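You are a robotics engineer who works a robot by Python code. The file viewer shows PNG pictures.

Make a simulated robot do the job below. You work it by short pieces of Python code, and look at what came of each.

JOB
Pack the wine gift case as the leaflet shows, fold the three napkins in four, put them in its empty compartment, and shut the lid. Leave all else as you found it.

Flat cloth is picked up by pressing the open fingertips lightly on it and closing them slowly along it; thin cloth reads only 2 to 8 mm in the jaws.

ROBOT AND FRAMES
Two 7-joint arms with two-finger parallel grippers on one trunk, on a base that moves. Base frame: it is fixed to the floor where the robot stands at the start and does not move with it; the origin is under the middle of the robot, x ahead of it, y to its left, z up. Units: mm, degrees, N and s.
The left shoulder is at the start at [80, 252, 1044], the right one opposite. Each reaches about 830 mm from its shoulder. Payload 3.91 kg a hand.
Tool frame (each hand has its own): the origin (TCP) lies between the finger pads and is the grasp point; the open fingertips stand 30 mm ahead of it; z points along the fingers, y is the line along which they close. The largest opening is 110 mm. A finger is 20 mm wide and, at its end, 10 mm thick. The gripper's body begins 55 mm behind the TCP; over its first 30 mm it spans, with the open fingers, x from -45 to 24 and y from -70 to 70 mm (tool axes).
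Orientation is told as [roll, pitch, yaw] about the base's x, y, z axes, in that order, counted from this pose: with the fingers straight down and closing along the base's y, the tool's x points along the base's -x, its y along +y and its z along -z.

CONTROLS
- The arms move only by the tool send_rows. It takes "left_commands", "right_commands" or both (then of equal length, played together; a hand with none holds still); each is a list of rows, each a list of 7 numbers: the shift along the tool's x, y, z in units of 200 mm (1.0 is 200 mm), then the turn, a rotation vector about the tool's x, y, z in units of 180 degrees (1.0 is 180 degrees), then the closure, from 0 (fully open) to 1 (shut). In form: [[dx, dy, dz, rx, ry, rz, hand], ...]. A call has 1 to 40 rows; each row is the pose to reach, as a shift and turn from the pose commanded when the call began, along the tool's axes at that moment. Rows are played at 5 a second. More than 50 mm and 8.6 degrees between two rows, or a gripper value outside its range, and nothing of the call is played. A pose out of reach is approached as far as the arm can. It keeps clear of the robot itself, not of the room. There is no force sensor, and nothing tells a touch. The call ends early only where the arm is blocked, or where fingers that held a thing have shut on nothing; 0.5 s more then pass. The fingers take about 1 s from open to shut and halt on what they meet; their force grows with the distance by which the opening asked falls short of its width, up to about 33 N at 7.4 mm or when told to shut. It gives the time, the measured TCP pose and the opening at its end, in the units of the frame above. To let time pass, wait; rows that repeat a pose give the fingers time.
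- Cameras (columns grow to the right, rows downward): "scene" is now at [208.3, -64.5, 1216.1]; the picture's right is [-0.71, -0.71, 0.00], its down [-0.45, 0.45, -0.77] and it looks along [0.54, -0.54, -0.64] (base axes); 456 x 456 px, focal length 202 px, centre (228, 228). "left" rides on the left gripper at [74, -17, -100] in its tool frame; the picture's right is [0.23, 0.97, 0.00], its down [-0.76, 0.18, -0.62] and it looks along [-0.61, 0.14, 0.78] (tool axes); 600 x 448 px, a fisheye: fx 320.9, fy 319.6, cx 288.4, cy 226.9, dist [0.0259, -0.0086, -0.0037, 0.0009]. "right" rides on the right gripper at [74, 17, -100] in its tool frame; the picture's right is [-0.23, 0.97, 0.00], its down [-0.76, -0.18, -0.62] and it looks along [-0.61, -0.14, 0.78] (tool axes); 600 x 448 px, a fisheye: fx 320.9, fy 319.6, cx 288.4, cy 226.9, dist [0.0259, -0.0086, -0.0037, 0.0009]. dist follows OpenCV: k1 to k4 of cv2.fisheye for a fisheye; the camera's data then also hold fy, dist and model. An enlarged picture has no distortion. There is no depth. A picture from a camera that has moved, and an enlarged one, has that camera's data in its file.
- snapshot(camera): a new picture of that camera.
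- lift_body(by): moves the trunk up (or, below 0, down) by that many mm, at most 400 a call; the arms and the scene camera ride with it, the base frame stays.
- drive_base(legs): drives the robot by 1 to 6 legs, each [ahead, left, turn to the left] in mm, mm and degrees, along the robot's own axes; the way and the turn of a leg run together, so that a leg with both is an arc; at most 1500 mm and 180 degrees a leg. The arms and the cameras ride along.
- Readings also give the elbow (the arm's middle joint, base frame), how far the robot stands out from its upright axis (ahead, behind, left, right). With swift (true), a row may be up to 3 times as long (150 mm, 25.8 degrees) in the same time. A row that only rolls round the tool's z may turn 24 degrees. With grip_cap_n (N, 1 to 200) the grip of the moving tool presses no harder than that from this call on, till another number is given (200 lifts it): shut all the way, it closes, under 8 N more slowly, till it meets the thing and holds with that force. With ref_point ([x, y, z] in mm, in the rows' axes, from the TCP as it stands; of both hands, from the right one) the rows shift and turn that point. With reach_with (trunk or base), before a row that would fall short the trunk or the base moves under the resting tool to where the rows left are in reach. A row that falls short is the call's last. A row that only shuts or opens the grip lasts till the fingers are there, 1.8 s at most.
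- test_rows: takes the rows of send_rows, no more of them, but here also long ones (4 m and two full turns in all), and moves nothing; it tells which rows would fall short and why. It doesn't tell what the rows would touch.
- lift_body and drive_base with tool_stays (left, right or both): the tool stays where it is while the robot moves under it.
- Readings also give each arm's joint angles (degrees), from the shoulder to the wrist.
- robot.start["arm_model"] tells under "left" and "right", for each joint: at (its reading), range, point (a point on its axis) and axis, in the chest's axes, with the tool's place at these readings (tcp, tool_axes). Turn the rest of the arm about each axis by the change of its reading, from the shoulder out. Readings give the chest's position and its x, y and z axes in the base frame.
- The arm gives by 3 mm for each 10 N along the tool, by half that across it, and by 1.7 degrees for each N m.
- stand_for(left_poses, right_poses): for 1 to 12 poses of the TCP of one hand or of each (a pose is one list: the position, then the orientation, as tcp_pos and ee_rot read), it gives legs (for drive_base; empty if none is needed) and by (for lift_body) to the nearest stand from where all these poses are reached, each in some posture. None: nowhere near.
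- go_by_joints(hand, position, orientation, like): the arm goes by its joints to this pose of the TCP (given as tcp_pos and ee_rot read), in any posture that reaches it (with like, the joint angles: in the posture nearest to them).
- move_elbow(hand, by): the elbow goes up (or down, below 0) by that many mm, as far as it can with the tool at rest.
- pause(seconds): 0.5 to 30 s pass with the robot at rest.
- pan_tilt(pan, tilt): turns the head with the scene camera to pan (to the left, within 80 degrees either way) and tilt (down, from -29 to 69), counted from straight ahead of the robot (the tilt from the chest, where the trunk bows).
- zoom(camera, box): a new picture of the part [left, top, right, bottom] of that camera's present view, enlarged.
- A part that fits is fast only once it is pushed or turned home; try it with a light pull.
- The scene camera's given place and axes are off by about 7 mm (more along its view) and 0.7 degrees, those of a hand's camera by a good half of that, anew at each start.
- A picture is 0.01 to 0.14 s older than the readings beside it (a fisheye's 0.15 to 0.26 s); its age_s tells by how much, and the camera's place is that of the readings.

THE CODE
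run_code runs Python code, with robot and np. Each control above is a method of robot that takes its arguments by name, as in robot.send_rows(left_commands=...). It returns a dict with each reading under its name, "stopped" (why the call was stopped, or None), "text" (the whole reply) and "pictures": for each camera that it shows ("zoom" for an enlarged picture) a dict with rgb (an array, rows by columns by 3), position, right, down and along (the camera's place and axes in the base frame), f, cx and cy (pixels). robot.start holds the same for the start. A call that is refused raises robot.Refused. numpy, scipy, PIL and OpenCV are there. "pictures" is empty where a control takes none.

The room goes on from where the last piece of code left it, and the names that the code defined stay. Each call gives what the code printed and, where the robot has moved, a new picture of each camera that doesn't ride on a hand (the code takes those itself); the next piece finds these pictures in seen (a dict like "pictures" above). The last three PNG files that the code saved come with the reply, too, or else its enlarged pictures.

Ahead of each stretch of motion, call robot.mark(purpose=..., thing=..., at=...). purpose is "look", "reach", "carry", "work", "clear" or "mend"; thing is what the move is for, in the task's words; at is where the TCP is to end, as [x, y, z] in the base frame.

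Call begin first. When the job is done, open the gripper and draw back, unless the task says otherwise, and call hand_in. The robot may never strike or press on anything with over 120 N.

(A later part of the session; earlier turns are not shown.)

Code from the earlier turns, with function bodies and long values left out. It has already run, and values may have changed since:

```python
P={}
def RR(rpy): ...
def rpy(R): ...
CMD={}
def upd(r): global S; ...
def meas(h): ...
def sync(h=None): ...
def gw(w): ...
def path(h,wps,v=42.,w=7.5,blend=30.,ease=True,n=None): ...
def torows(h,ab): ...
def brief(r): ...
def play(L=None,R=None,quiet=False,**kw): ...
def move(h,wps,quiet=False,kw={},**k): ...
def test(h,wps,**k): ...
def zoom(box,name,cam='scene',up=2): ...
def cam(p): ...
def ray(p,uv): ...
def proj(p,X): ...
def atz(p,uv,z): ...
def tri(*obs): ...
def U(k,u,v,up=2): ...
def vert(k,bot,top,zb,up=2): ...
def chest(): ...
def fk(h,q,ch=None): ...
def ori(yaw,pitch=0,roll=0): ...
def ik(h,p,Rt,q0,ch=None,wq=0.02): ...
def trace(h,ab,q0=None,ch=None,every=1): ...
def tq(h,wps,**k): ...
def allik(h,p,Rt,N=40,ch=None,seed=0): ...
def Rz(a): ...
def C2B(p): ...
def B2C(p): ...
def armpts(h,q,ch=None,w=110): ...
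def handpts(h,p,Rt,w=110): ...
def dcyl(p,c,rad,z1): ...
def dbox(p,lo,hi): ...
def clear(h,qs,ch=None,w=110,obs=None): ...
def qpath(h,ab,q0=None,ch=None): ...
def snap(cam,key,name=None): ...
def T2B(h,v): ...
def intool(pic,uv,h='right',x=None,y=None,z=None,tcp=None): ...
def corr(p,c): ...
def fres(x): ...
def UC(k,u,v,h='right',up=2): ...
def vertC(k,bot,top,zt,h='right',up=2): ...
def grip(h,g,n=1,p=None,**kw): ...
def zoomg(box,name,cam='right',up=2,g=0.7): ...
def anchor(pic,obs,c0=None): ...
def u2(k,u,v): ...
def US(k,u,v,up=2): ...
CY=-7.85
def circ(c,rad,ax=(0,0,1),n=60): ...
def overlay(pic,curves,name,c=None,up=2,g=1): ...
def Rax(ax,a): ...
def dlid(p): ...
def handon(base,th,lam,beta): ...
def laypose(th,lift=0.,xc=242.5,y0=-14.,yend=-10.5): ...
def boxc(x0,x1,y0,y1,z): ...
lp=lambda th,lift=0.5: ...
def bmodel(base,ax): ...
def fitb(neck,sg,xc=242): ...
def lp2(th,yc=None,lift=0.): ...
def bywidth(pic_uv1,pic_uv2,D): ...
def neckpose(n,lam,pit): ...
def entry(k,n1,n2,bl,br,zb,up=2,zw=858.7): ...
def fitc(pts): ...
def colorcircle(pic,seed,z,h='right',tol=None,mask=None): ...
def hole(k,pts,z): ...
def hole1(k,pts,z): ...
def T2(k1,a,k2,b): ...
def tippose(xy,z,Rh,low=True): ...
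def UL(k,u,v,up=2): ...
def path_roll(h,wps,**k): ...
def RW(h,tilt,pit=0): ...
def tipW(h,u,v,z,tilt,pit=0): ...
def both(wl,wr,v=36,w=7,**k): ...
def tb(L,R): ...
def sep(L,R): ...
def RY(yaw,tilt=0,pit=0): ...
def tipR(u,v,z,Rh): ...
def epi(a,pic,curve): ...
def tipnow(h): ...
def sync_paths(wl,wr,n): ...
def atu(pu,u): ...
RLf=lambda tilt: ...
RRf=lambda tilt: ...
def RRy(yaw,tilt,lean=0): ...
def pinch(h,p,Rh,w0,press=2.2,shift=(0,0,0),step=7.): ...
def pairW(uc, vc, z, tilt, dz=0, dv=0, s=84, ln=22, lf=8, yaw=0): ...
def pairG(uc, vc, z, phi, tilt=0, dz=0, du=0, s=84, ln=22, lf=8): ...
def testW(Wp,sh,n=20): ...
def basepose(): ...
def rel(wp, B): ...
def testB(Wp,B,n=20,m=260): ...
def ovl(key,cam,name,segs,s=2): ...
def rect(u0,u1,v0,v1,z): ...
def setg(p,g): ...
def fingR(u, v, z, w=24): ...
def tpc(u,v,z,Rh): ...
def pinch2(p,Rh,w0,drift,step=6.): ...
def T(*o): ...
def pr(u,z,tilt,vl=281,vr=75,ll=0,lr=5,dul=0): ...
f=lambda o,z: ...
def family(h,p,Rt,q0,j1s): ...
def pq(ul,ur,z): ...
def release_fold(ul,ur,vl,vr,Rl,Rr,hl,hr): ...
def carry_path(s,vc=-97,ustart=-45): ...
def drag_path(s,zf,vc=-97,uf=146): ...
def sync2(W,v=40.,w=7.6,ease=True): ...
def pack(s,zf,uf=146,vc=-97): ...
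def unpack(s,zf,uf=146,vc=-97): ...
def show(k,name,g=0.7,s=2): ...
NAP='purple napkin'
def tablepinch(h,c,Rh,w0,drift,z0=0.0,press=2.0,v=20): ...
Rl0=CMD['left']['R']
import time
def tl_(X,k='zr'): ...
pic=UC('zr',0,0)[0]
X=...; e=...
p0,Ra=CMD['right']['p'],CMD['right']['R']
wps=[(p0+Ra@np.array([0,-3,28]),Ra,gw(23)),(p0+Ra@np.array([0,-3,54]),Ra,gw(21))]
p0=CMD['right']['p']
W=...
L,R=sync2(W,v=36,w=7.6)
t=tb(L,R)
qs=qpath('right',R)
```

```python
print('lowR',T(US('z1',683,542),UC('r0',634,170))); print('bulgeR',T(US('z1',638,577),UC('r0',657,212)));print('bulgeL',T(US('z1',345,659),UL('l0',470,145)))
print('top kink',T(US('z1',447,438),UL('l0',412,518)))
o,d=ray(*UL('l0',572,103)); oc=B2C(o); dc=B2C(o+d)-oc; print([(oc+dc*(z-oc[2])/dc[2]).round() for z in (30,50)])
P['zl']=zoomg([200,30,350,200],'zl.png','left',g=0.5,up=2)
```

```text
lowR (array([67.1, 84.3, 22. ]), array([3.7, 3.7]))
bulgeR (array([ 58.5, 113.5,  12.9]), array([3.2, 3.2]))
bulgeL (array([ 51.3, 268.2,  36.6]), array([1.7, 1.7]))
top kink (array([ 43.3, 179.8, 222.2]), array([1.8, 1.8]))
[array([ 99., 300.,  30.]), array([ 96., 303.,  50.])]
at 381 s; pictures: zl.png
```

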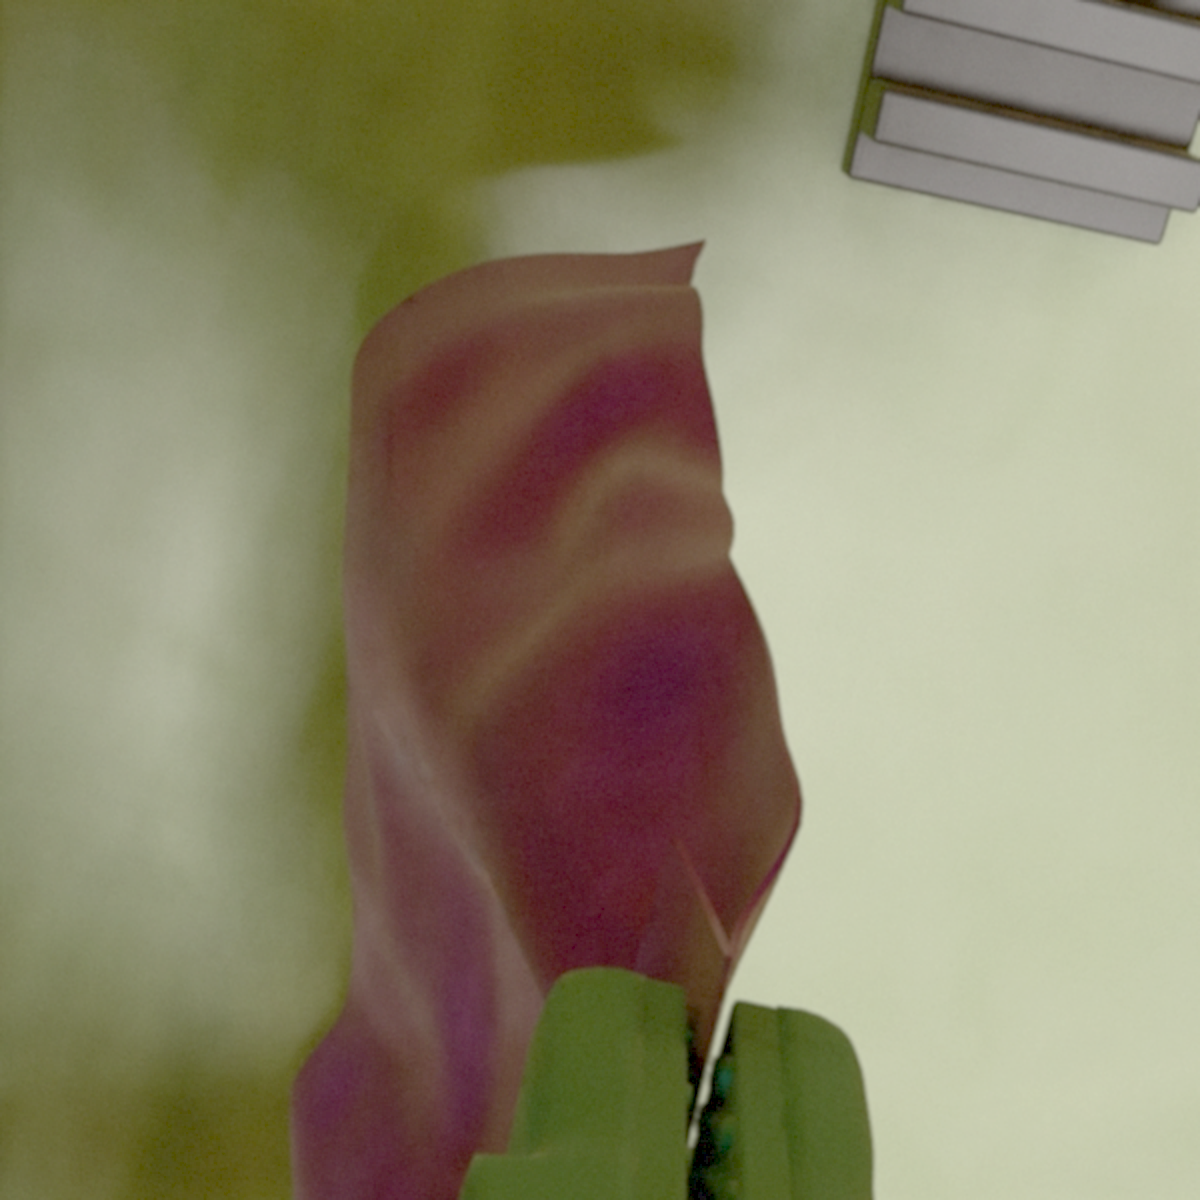

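```python
def pv(ul,zl,ur,zr,tl,tr,vl=280,vr=72,lr=5): return (*tipR(ul,vl,zl,RY(-90,tl,0)),1.),(*tipR(ur,vr,zr,RY(95,tr,lr)),1.)
L,R=sync2([pv(70,243,70,262,8,5)],v=14); t=tb(L,R); print(len(L),sep(L,R),t)
if 'every row' in t:
    r=play(L=L,R=R); time.sleep(1.5)
    P['zl']=zoomg([180,20,400,260],'zl.png','left',g=0.5,up=1); P['zr']=zoomg([180,20,400,260],'zr.png','right',g=0.5,up=1); P['z1']=zoomg([70,140,290,360],'z1.png','scene',g=0.6)
```

```text
3 [189. 204. 209.] every row is in reach
t=382.4 stopped=None
 left: [ 626.5  -51.8 1071.5] [  7.9   0.1 -98.1] w=2.2 q=[141.6  38.8 -85.5 130.6 108.6 -94.   10.9] elb=[ 677.   249.  1233.1]
 right: [ 599.3 -255.8 1090.8] [-5.1  5.3 86.8] w=1.7 q=[146.3  24.7 -90.5 115.5 -68.2  93.3 167. ] elb=[ 473.9 -526.1 1268.9]
at 383 s; pictures: scene, zl.png, zr.png, z1.png
```

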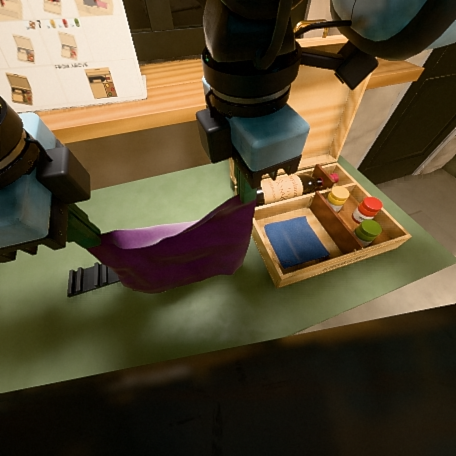

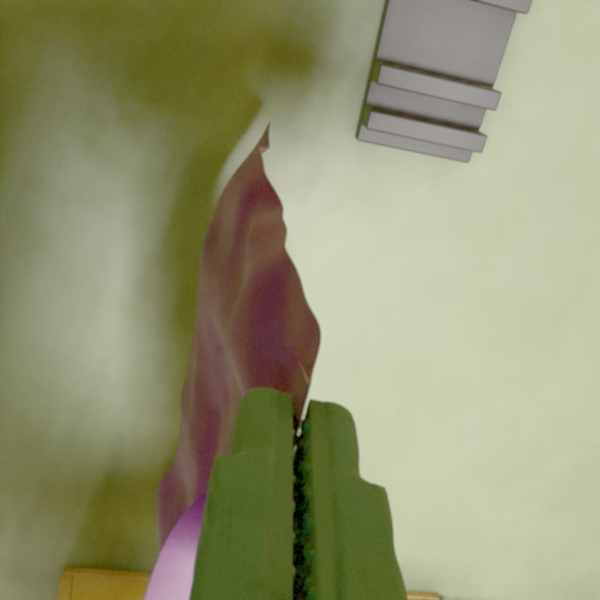

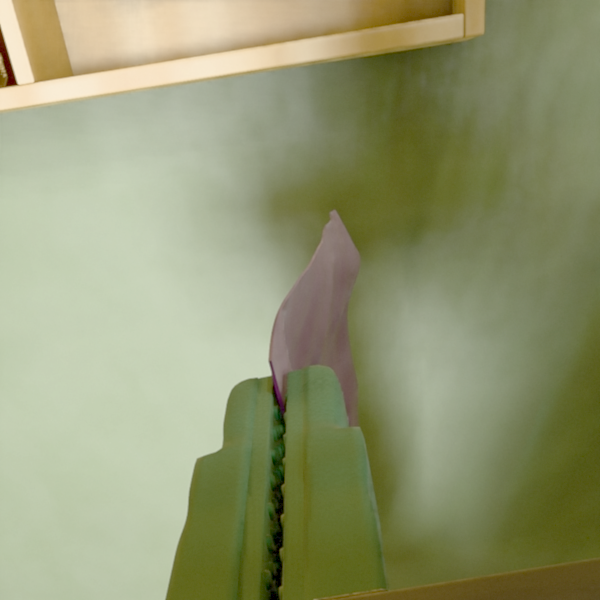

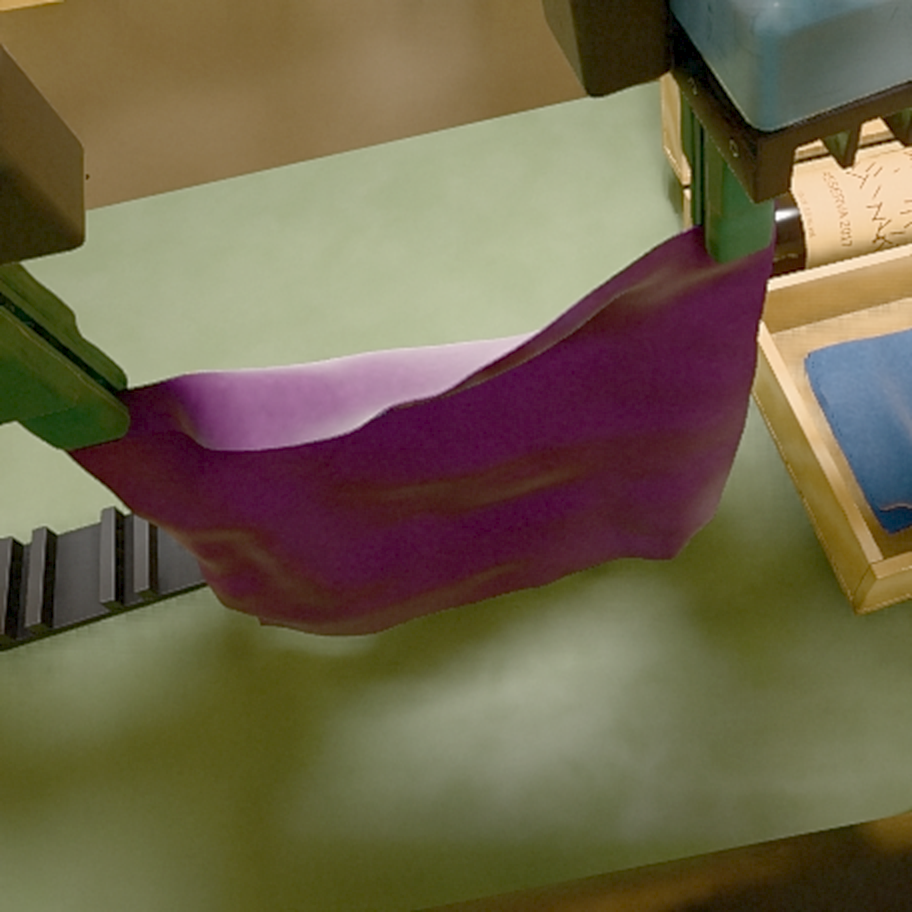

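```python
print('lowL',T(US('z1',260,622),UL('zl',268,123,up=1))); print('lowR',T(US('z1',714,520),UC('zr',333,210,up=1))); print('bulgeR',T(US('z1',675,558),UC('zr',360,262,up=1)))
print(tipnow('left'),tipnow('right'))
```

```text
lowL (array([ 85. , 309.3,  33.1]), array([2.6, 2.6]))
lowR (array([71. , 64.6, 30.3]), array([3.8, 3.8]))
bulgeR (array([59.3, 92.2, 23.9]), array([4.3, 4.3]))
[ 70. 280. 243.] [ 70.  72. 262.]
at 383 s; pictures: none, as the robot has not moved
```

```python
k=dict(vl=274,vr=62)
Wf=[pv(106,228,106,238,10,6,**k),pv(158,194,160,203,14,8,**k),pv(213,145,217,152,19,10,lr=8,**k),pv(280,92,287,97,24,12,lr=13,**k)]
L,R=sync2(Wf,v=26); t=tb(L,R); print(len(L),sep(L,R),t); qs=qpath('right',R); clear('right',qs,w=5); print([int(fk('right',q)[2][3][2]) for q in qs],qs[-1].round())
if 'every row' in t:
    robot.mark(purpose='work',thing=NAP,at=list(R[-1][0]))
    r=play(L=L,R=R)
    P['z0']=zoom([80,130,280,330],'z0.png'); snap('left','l0'); snap('right','r0'); ovl('l0','left','a.png',[]); ovl('r0','right','b.png',[])
```

```text
12 [210. 212. 212. 212. 212. 212. 212. 212. 212. 212. 212. 212.] every row is in reach
{'lid': (46, 'cam', 11), 'case': (66, 'finger', 11), 'table': (92, 'finger', 11)}
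[1263, 1253, 1244, 1235, 1227, 1218, 1208, 1199, 1189, 1179, 1171, 1166] [ 128.    8. -108.   75.  -95.   81.  146.]
t=385.7 stopped=None
 left: [824.9 -85.4 918.1] [ 23.8  -0.1 -97.9] w=2.2 q=[ 124.    35.8 -102.4  107.2   67.9  -76.4   -5.9] elb=[ 702.9  226.8 1144. ]
 right: [ 809.5 -290.9  924.4] [-12.   13.8  84.3] w=1.7 q=[ 127.6    7.4 -107.5   74.9  -94.4   81.4  145.8] elb=[ 551.9 -446.9 1166.9]
at 386 s; pictures: scene, z0.png, a.png, b.png
```

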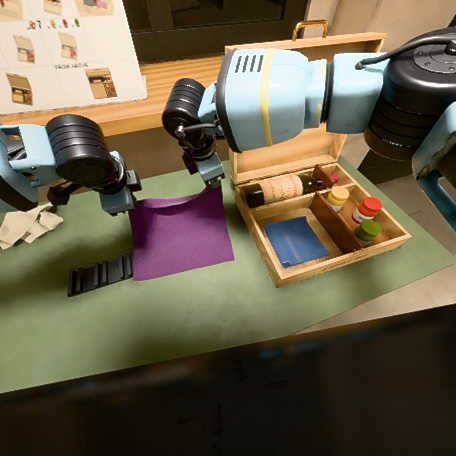

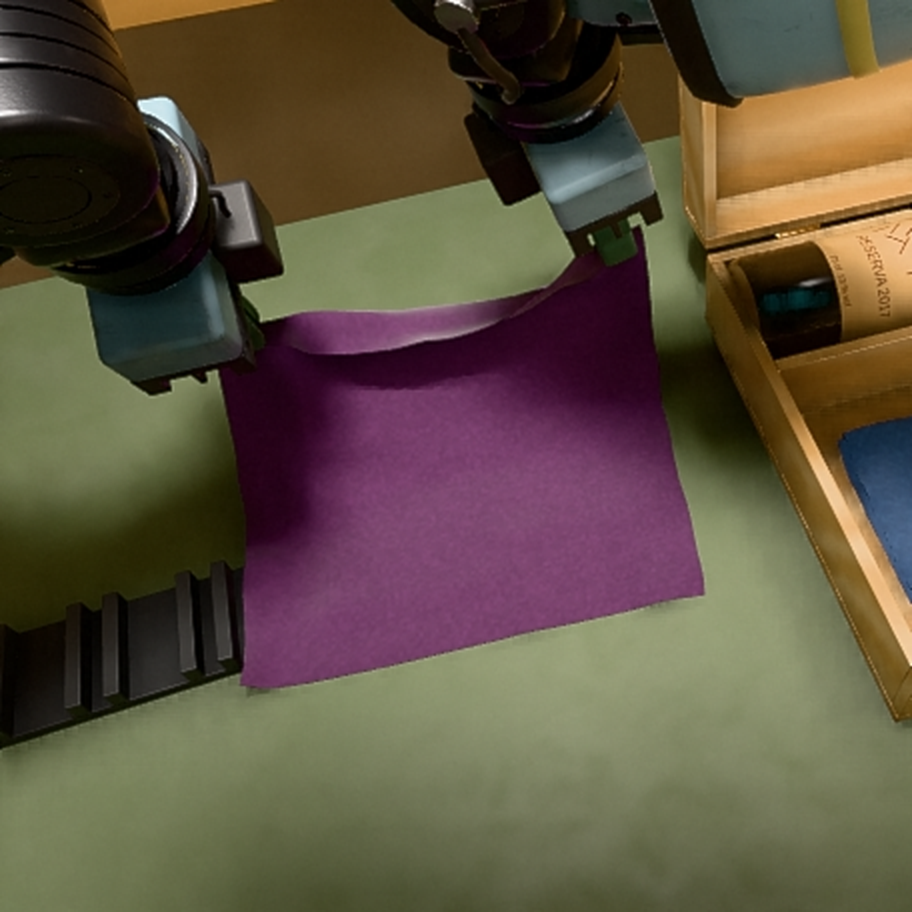

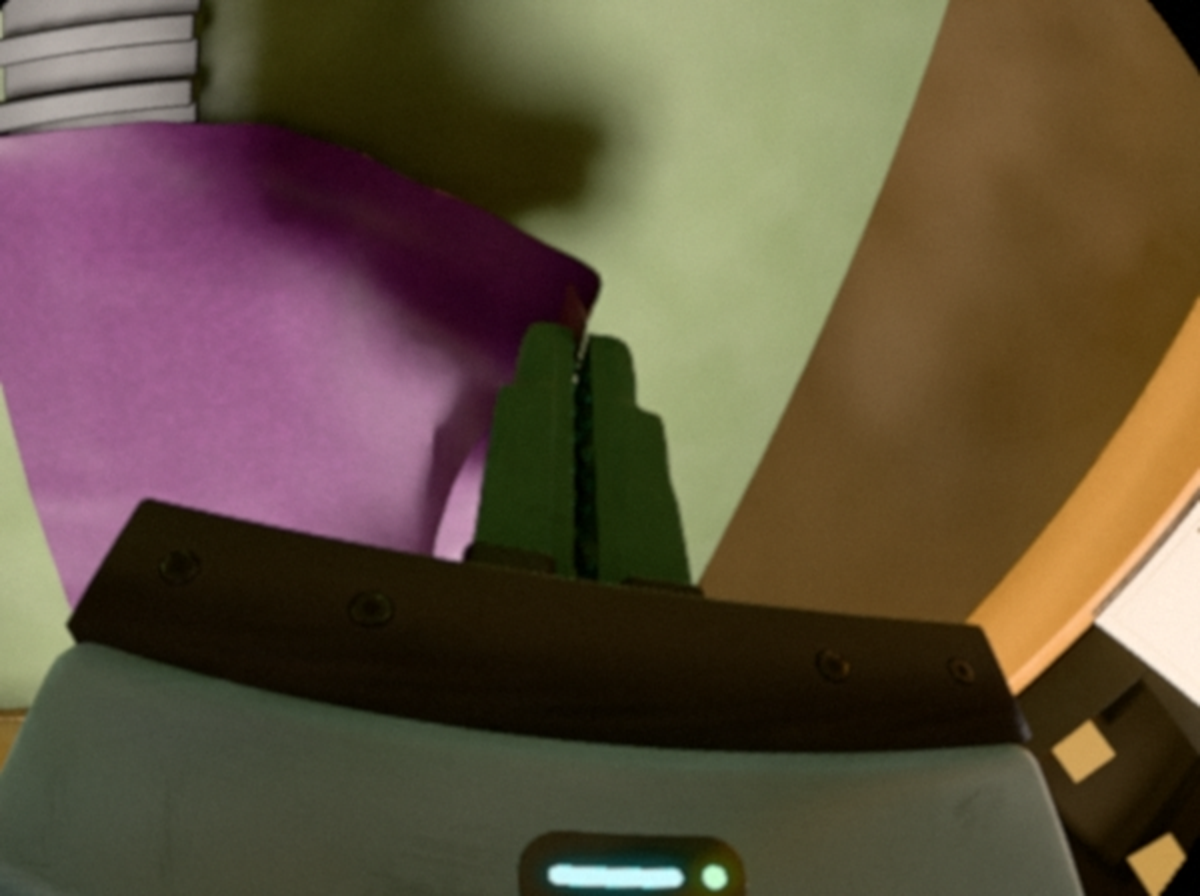

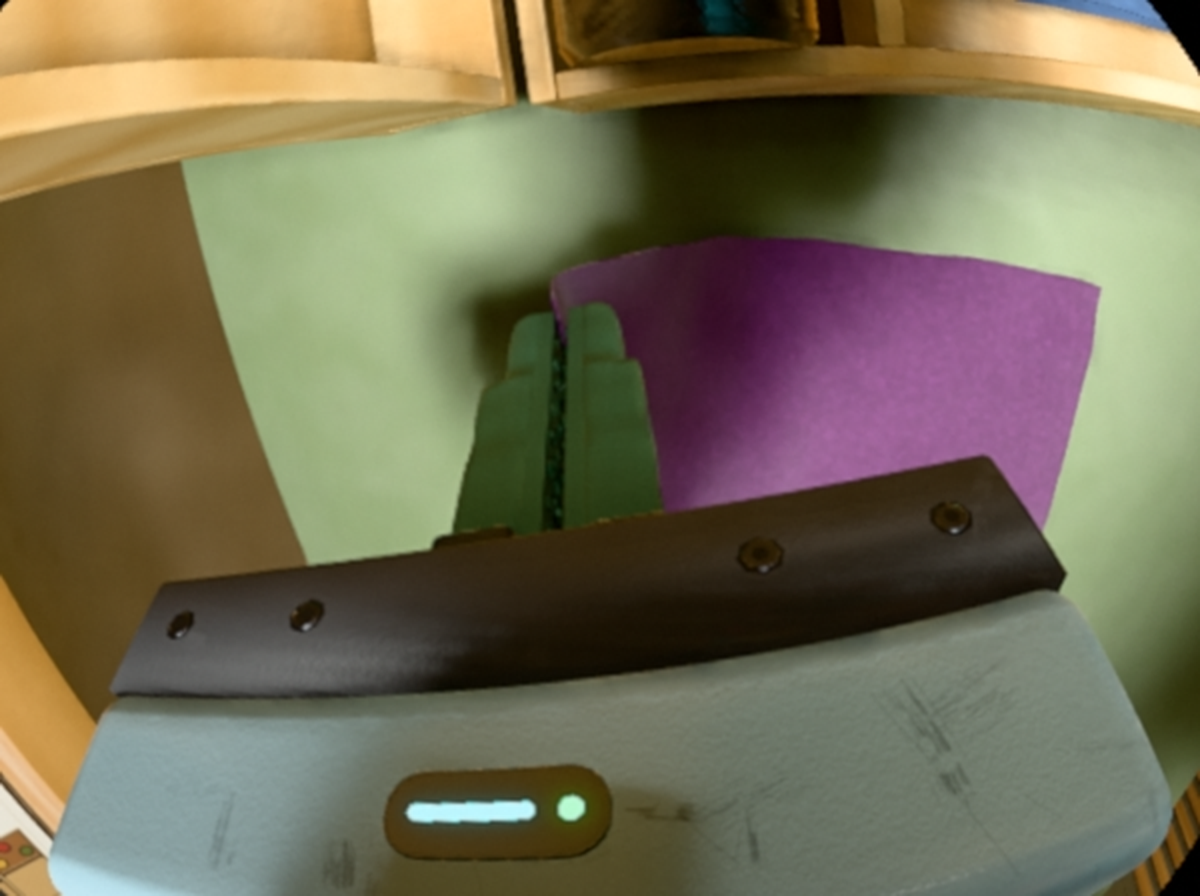

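```python
nl=f(US('z0',241,684),3); nr=f(US('z0',704,595),1); print(nl,nr,np.linalg.norm(nl-nr),f(UC('r0',1099,288),1))
for uv in [(300,684),(400,661),(500,640),(600,616)]: print('near',f(US('z0',*uv),1))
for uv in [(950,258),(800,240),(730,238)]: print('right side',f(UC('r0',*uv),1))
for uv in [(0,138),(150,124),(260,125)]: print('left side',f(UL('l0',*uv),4))
for uv in [(0,385),(68,610)]: print('near by left cam',f(UL('l0',*uv),1))
```

```text
[125.9 316.8   3. ] [98.9 69.7  1. ] 248.5787802689522 [103.3  69.1   1. ]
near [117.2 288.1   1. ]
near [113.4 236.3   1. ]
near [108.4 183.2   1. ]
near [104.9 128.1   1. ]
right side [168.8  60.    1. ]
right side [225.6  53.2   1. ]
right side [251.2  51.5   1. ]
left side [126.9 311.8   4. ]
left side [175.8 310.5   4. ]
left side [209.2 308.7   4. ]
near by left cam [107.3 224.6   1. ]
near by left cam [94.5 95.9  1. ]
at 386 s; pictures: none, as the robot has not moved
```

```python
def napframe(O,ang):
    a=np.array([np.cos(np.radians(ang)),np.sin(np.radians(ang))]); b=np.array([-a[1],a[0]])
    return lambda A,B: np.array(O,float)+a*A+b*B
NF=napframe((111,192),-5.5)
def pn(al,zl,ar,zr,bl=107,br=-110,tl=25,tr=11,ang=-5.5):
    return (*tipR(*NF(al,bl),zl,Rz(ang)@RY(-90,tl,0)),1.),(*tipR(*NF(ar,br),zr,Rz(ang)@RY(100,tr,8)),1.)
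Wb=[pn(125,88,128,103,bl=104,br=-111),pn(97,63,91,77),pn(66,36,54,40)]
L,R=sync2(Wb,v=24); t=tb(L,R); print(len(L),sep(L,R),t); qs=qpath('right',R); print([int(fk('right',q)[2][3][2]) for q in qs],qs[-1].round())
if 'every row' in t:
    robot.mark(purpose='work',thing=NAP,at=list(R[-1][0]))
    r=play(L=L,R=R); print(tipnow('left'),tipnow('right'))
    P['z0']=zoom([100,180,280,360],'z0.png'); P['zl']=zoomg([160,50,420,310],'zl.png','left',g=0.7); P['zr']=zoomg([150,50,410,310],'zr.png','right',g=0.7)
```

```text
9 [213. 214. 215. 217. 217. 218. 218. 218. 217.] every row is in reach
[1170, 1175, 1177, 1178, 1173, 1167, 1161, 1156, 1153] [ 126.   16. -110.  107. -101.   78.  171.]
t=388.2 stopped=None
 left: [735.4 -53.  861.7] [  24.8   -0.1 -103.3] w=2.2 q=[ 118.3   41.9 -107.8  126.7   53.9  -76.8    5.2] elb=[ 693.   260.9 1114.9]
 right: [ 680.5 -259.3  867.8] [-10.8  10.   85. ] w=1.7 q=[ 125.6   15.5 -110.8  106.5 -100.9   77.8  170.6] elb=[ 535.2 -492.  1155.1]
[187.  292.2  36. ] [154.2  77.3  40. ]
at 389 s; pictures: scene, z0.png, zl.png, zr.png
```

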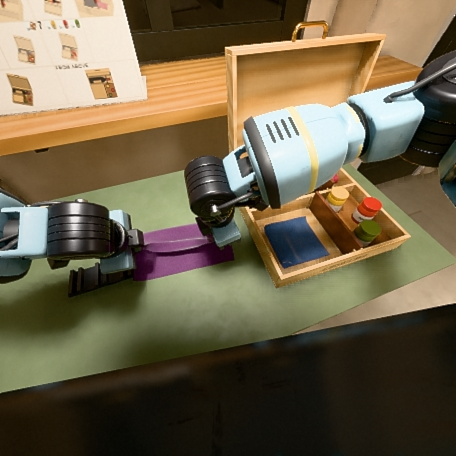

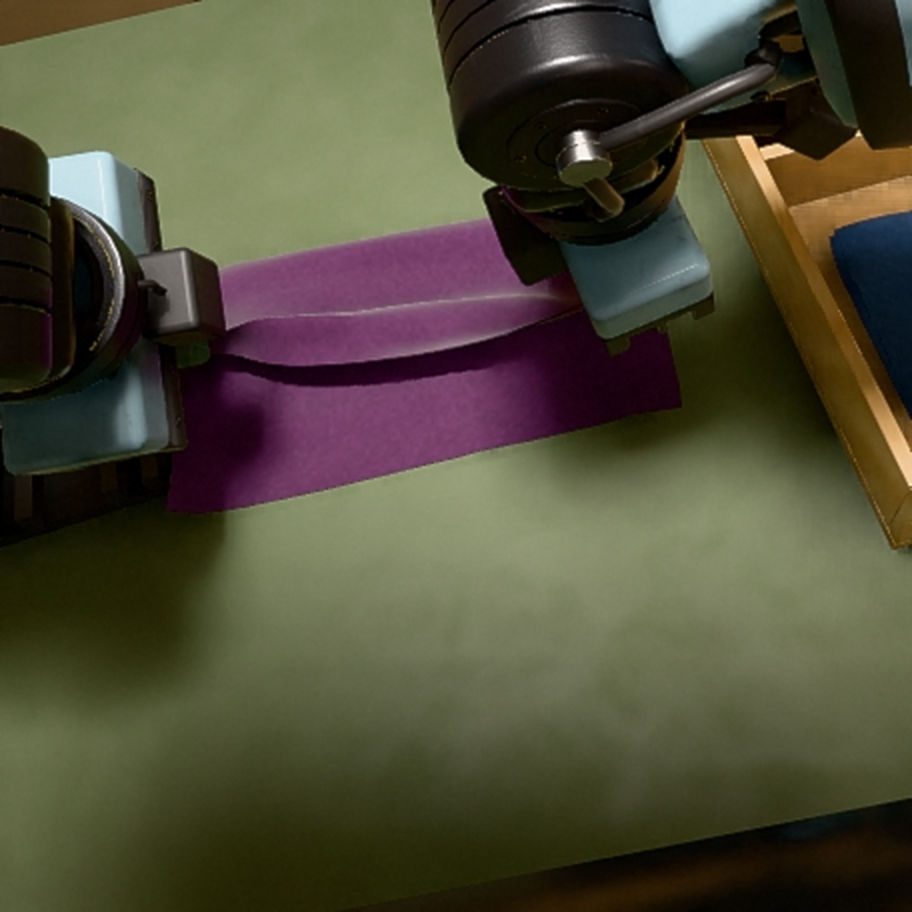

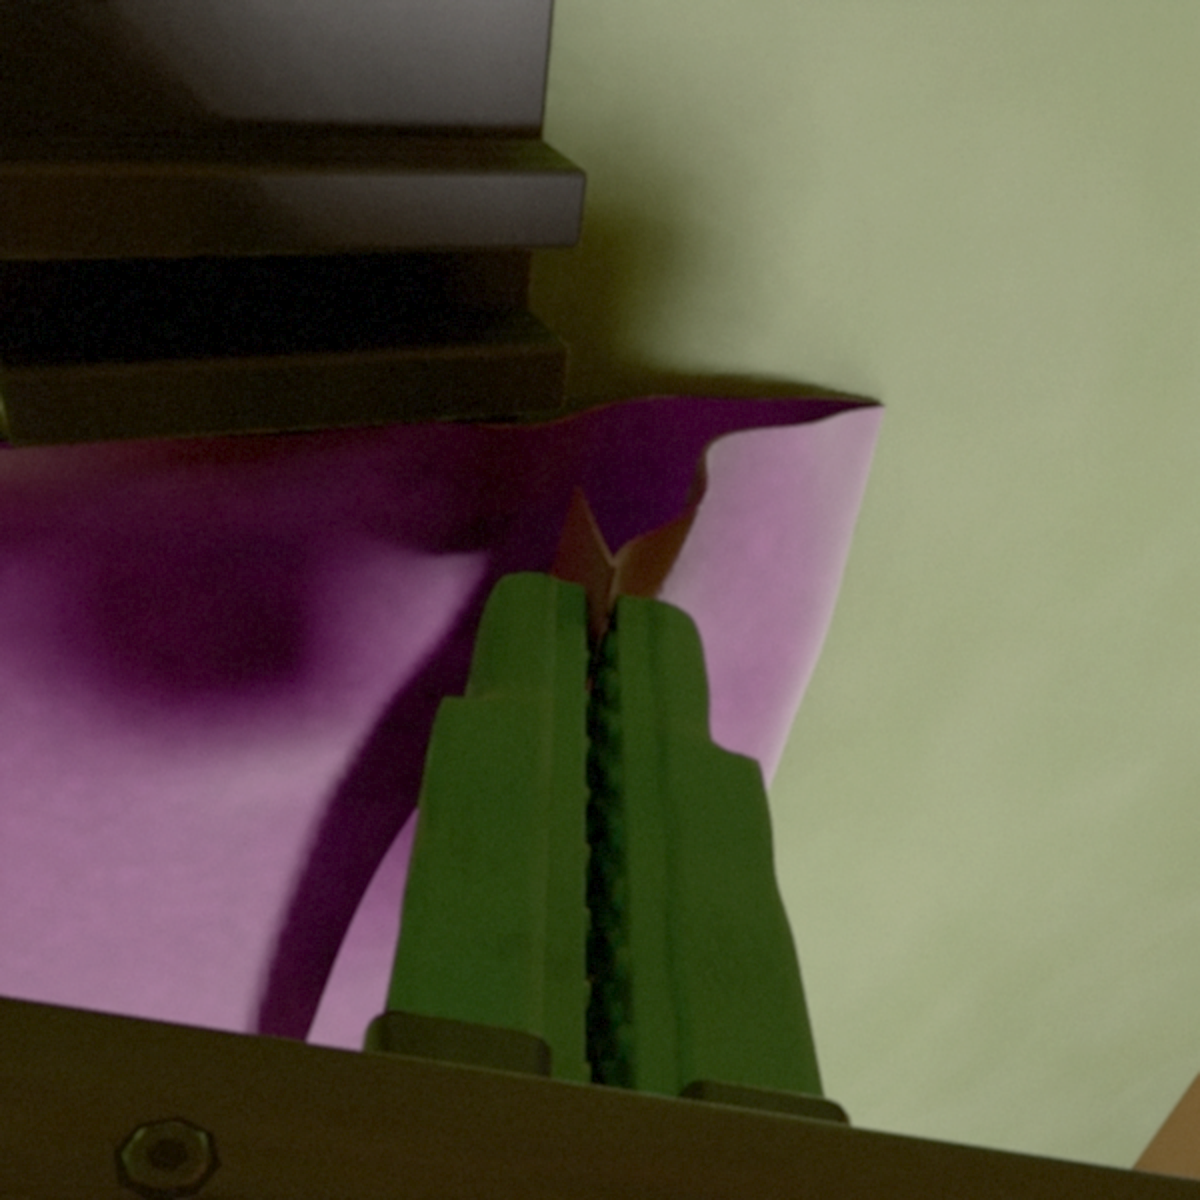

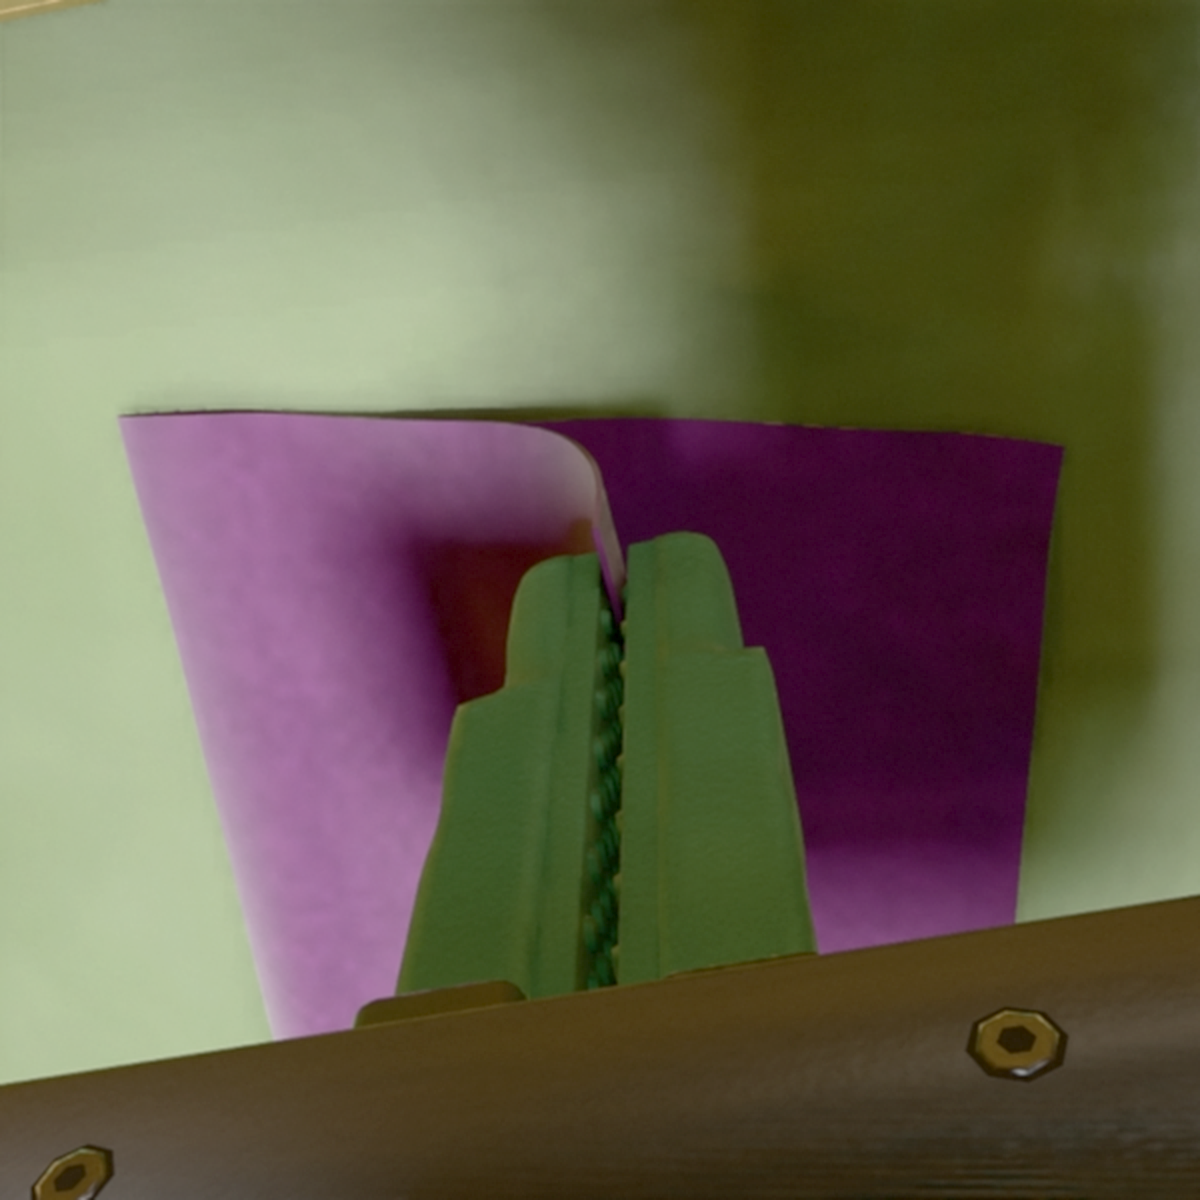

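```python
def toN(X,O=(111,192),ang=-5.5):
    d=np.array(X[:2])-O; c,s_=np.cos(np.radians(ang)),np.sin(np.radians(ang)); return np.round([d[0]*c+d[1]*s_,-d[0]*s_+d[1]*c],1)
print('foldL',toN(f(UL('zl',884,405),7)),'fold',toN(f(UL('zl',772,785),7)))
print('foldR',toN(f(UC('zr',120,415),6)),'fold',toN(f(UC('zr',272,1038),6)),'nearR',toN(f(UC('zr',1063,446),1)),toN(f(UC('zr',1017,920),1)))
print('scene near',toN(f(US('z0',166,512),3)),toN(f(US('z0',420,467),1)),toN(f(US('z0',681,406),1)),'fold',toN(f(US('z0',230,267),9)),toN(f(US('z0',400,233),9)))
X,e,q=epi(UL('zl',330,970),US('z0',0,0)[0],[(225,355),(270,365),(330,366),(400,358),(470,345),(540,322)]); print('flap edge',toN(B2C(X)),B2C(X)[2].round(),e)
```

```text
foldL [124.1 130.6] fold [131.  60.]
foldR [ 141.2 -125.6] fold [141.3  -4.6] nearR [   3.4 -121.1] [  1.4 -44.7]
scene near [  0.6 126.4] [-2.6  8.1] [   0.9 -123.3] fold [131.8  96.1] [134.2   4.5]
flap edge [48.9 43.6] 21.0 3.7992629956105297
at 389 s; pictures: none, as the robot has not moved
```

```python
for uv in [(120,415),(300,414),(450,420),(520,423),(560,433),(590,460),(598,490),(595,530)]:
    o,d=ray(*UC('zr',*uv)); oc=B2C(o); dc=B2C(o+d)-oc
    print(uv,[(toN(oc+dc*(z-oc[2])/dc[2]),z) for z in (3,15,30,48)])
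for uv in [(884,405),(800,422),(740,430),(708,450),(703,500),(615,565),(580,487)]:
    o,d=ray(*UL('zl',*uv)); oc=B2C(o); dc=B2C(o+d)-oc
    print(uv,[(toN(oc+dc*(z-oc[2])/dc[2]),z) for z in (5,12,25,40)])
```

```text
(120, 415) [(array([ 143.2, -125. ]), 3), (array([ 134.9, -127.6]), 15), (array([ 124.4, -130.9]), 30), (array([ 111.9, -134.8]), 48)]
(300, 414) [(array([ 113. , -125.3]), 3), (array([ 106.6, -127.9]), 15), (array([  98.7, -131.1]), 30), (array([  89.3, -135. ]), 48)]
(450, 420) [(array([  89.4, -124.5]), 3), (array([  84.6, -127.2]), 15), (array([  78.7, -130.5]), 30), (array([  71.6, -134.4]), 48)]
(520, 423) [(array([  78.7, -124.2]), 3), (array([  74.7, -126.8]), 15), (array([  69.7, -130.2]), 30), (array([  63.7, -134.2]), 48)]
(560, 433) [(array([  72.8, -122.8]), 3), (array([  69.2, -125.6]), 15), (array([  64.7, -129. ]), 30), (array([  59.3, -133.2]), 48)]
(590, 460) [(array([  68.6, -119. ]), 3), (array([  65.3, -122. ]), 15), (array([  61.2, -125.8]), 30), (array([  56.2, -130.3]), 48)]
(598, 490) [(array([  67.7, -114.7]), 3), (array([  64.4, -118. ]), 15), (array([  60.4, -122.2]), 30), (array([  55.5, -127.1]), 48)]
(595, 530) [(array([  68.5, -108.8]), 3), (array([  65.2, -112.5]), 15), (array([  61.1, -117.1]), 30), (array([  56.1, -122.7]), 48)]
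(884, 405) [(array([125.9, 129.8]), 5), (array([119.6, 132.5]), 12), (array([107.9, 137.5]), 25), (array([ 94.4, 143.2]), 40)]
(800, 422) [(array([112. , 126.6]), 5), (array([106.4, 129.4]), 12), (array([ 96. , 134.7]), 25), (array([ 83.9, 140.8]), 40)]
(740, 430) [(array([102.2, 125. ]), 5), (array([ 97.1, 127.9]), 12), (array([ 87.6, 133.3]), 25), (array([ 76.6, 139.6]), 40)]
(708, 450) [(array([ 97.9, 121.8]), 5), (array([ 93. , 124.9]), 12), (array([ 83.9, 130.6]), 25), (array([ 73.4, 137.2]), 40)]
(703, 500) [(array([ 99.6, 114.3]), 5), (array([ 94.6, 117.7]), 12), (array([ 85.3, 124.1]), 25), (array([ 74.6, 131.5]), 40)]
(615, 565) [(array([ 87.9, 103.9]), 5), (array([ 83.5, 107.8]), 12), (array([ 75.2, 115.2]), 25), (array([ 65.8, 123.7]), 40)]
(580, 487) [(array([ 79.2, 115.8]), 5), (array([ 75.2, 119.2]), 12), (array([ 67.8, 125.5]), 25), (array([ 59.2, 132.7]), 40)]
at 389 s; pictures: none, as the robot has not moved
```

```python
Wb=[pn(46,28,30,28,bl=105.5,br=-111,tr=8),pn(40,19,23,18,bl=105.5,br=-111,tr=8),pn(40,12.5,23,11,bl=105.5,br=-111,tr=8)]
L,R=sync2(Wb,v=14); t=tb(L,R); print(len(L),sep(L,R),t); qs=qpath('right',R); print([int(fk('right',q)[2][3][2]) for q in qs],qs[-1].round())
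if 'every row' in t:
    robot.mark(purpose='work',thing=NAP,at=list(R[-1][0]))
    r=play(L=L,R=R); print(tipnow('left'),tipnow('right'))
    P['z0']=zoom([100,180,280,360],'z0.png'); P['zl']=zoomg([160,50,420,310],'zl.png','left',g=0.6); P['zr']=zoomg([150,50,410,310],'zr.png','right',g=0.6)
```

```text
5 [217. 217. 217. 217. 217.] every row is in reach
[1154, 1150, 1122, 1106, 1103] [ 116.   18. -105.  110. -107.   84.  172.]
t=389.9 stopped=None
 left: [709.7 -48.8 838.5] [  24.9   -0.1 -103.3] w=2.2 q=[ 115.4   41.6 -109.4  130.4   48.8  -78.4   10. ] elb=[ 693.1  260.  1096.1]
 right: [ 651.6 -254.2  839.7] [-8.1  9.4 85.4] w=1.7 q=[ 117.9   17.6 -106.3  109.9 -105.5   83.   172.7] elb=[ 531.  -502.  1108.9]
[160.9 293.2  12.5] [123.3  79.3  11. ]
at 390 s; pictures: scene, z0.png, zl.png, zr.png
```

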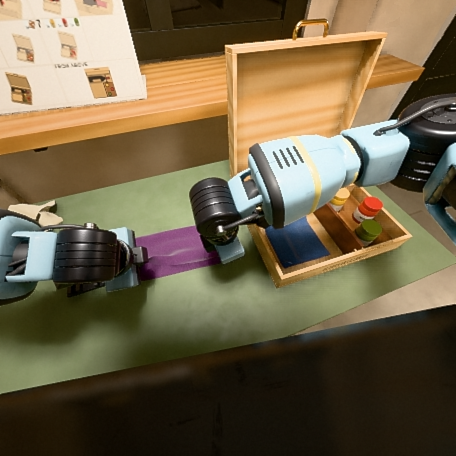

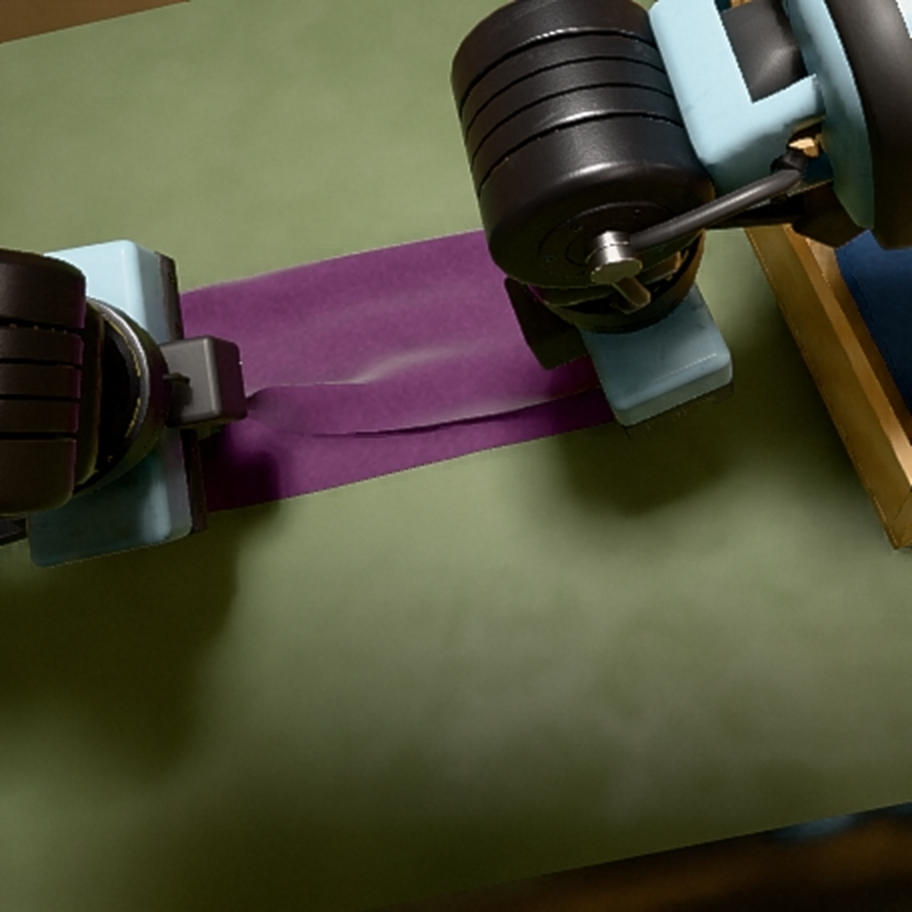

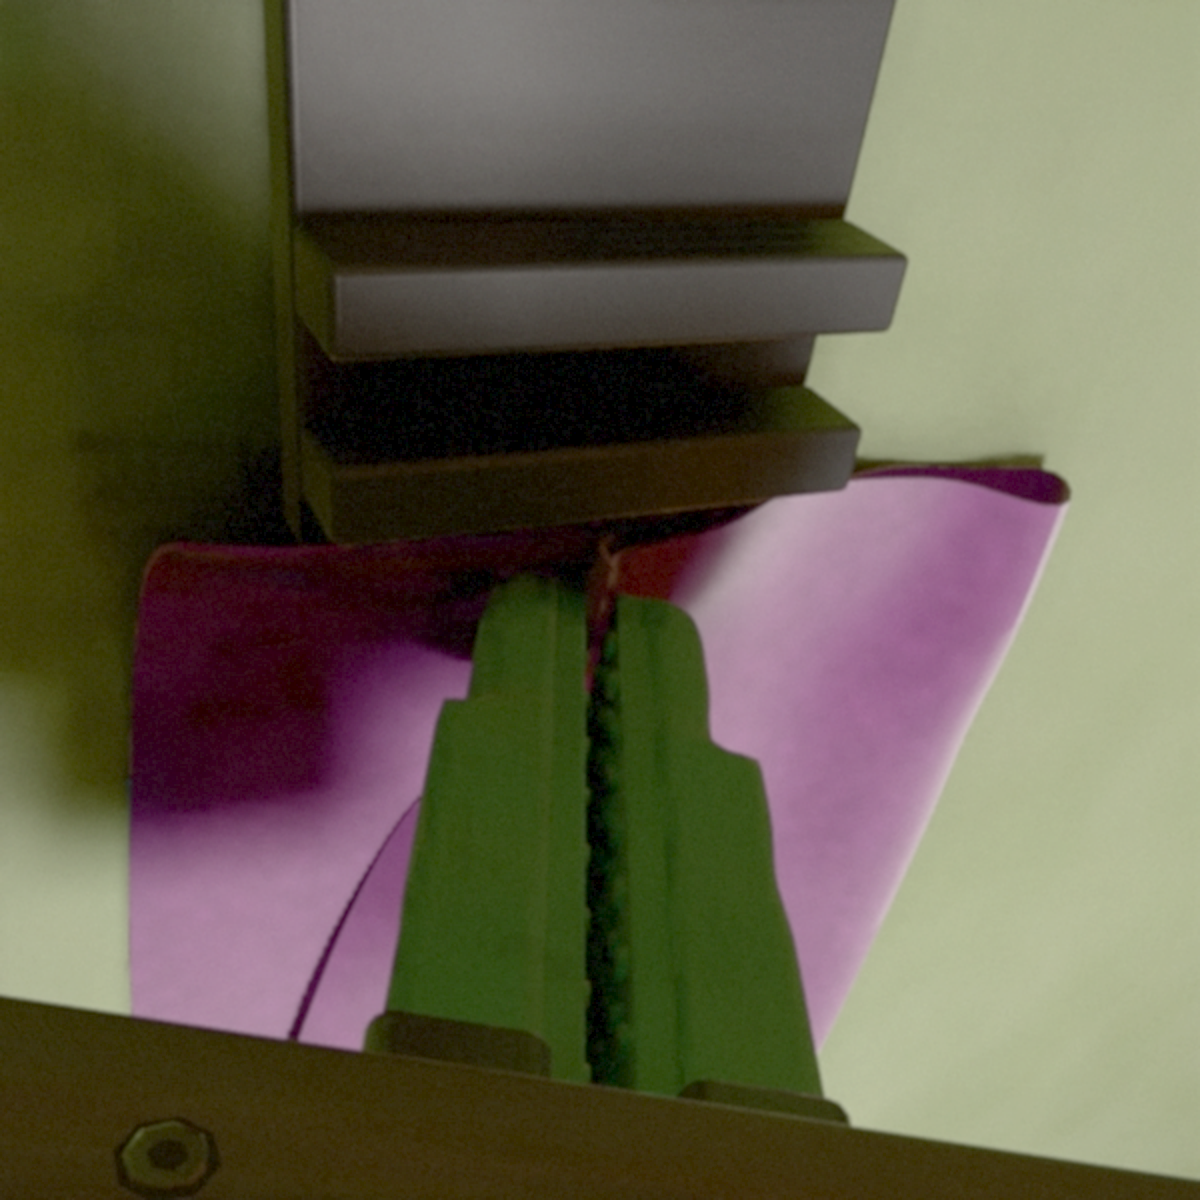

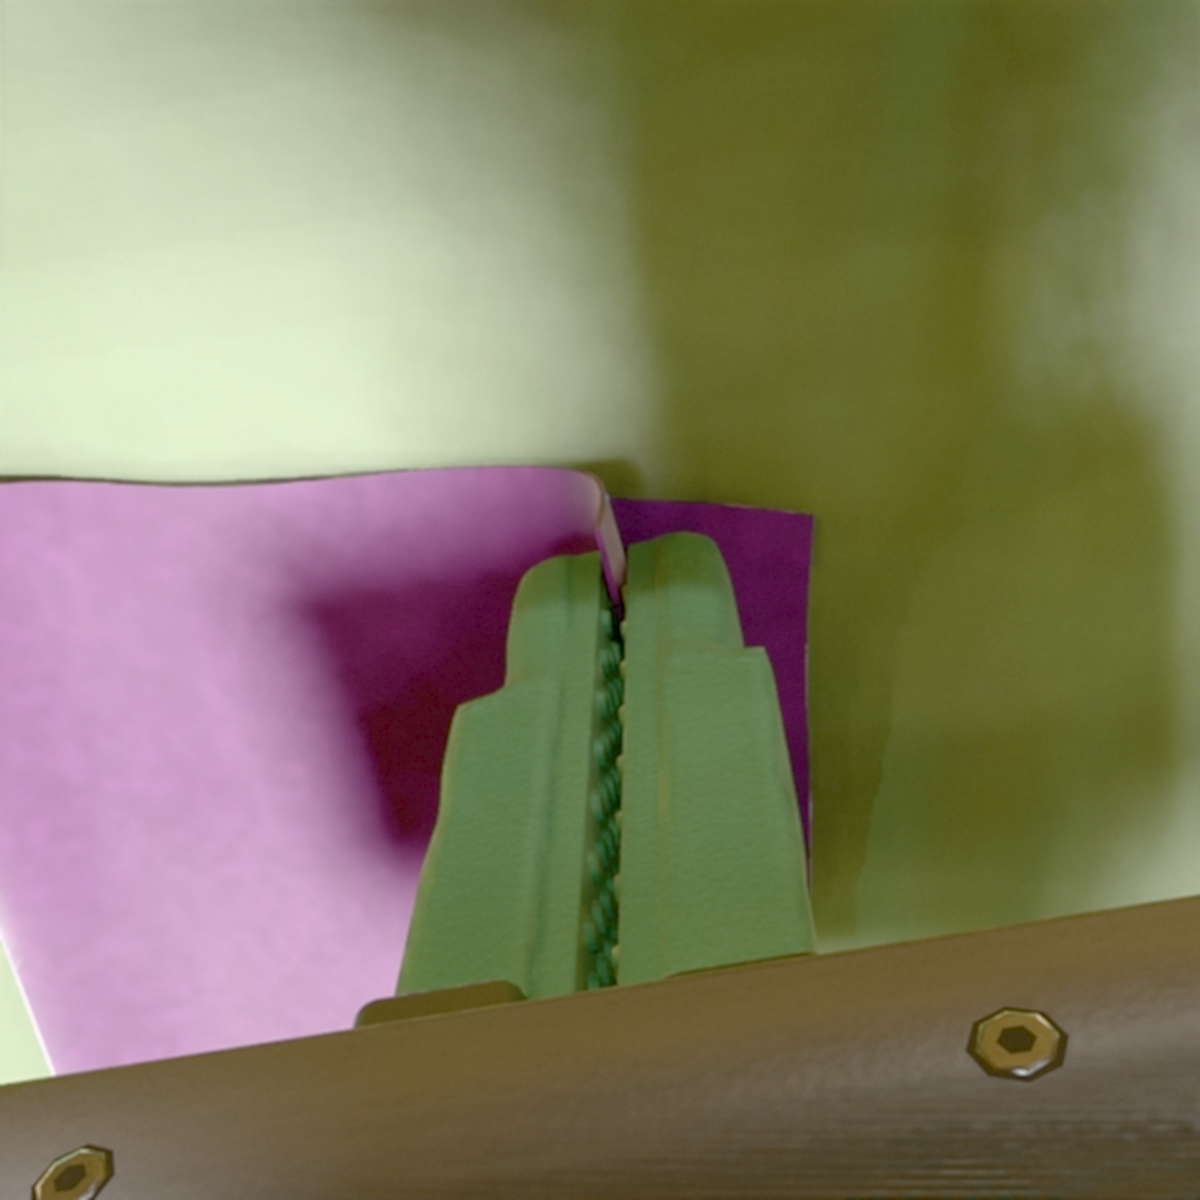

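```python
print('foldL',toN(f(UL('zl',1070,492),7)),'fold',toN(f(UL('zl',820,1045),7)),'nearL',toN(f(UL('zl',165,545),4)),toN(f(UL('zl',131,1010),1)),'top',toN(f(UL('zl',295,1035),3)),toN(f(UL('zl',418,800),4)))
print('fold',toN(f(UC('zr',52,1075),6)),'nearR',toN(f(UC('zr',812,515),1)))
print('scene fold',[toN(f(US('z0',*uv),9)) for uv in [(185,293),(300,266),(400,244),(480,231)]])
print('scene top',[toN(f(US('z0',*uv),3)) for uv in [(270,425),(330,434),(400,430),(480,416),(560,399)]])
print('scene near',[toN(f(US('z0',*uv),1)) for uv in [(280,499),(400,472),(500,448),(600,426)]])
P['zl2']=zoomg([250,135,340,225],'zl2.png','left',g=0.35); P['zr2']=zoomg([90,90,370,300],'zr2.png','right',g=0.6)
```

```text
foldL [115.  127.1] fold [120.7   9. ] nearL [ -5.5 117.3] [-8.2 44.8] top [14.7 35.8] [27.3 80.1]
fold [132.6 -22.5] nearR [   2.9 -120.8]
scene fold [array([118.9, 118.1]), array([123. ,  58.4]), array([125.5,   4.7]), array([124.6, -39.1])]
scene top [array([34.7, 77.2]), array([23.1, 48.6]), array([17.7, 15.1]), array([ 16.5, -24.2]), array([ 16.9, -64.5])]
scene near [array([-4.3, 73.7]), array([-3.3, 17.3]), array([ -1.7, -31.4]), array([ -1. , -81.3])]
at 390 s; pictures: zl2.png, zr2.png
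```

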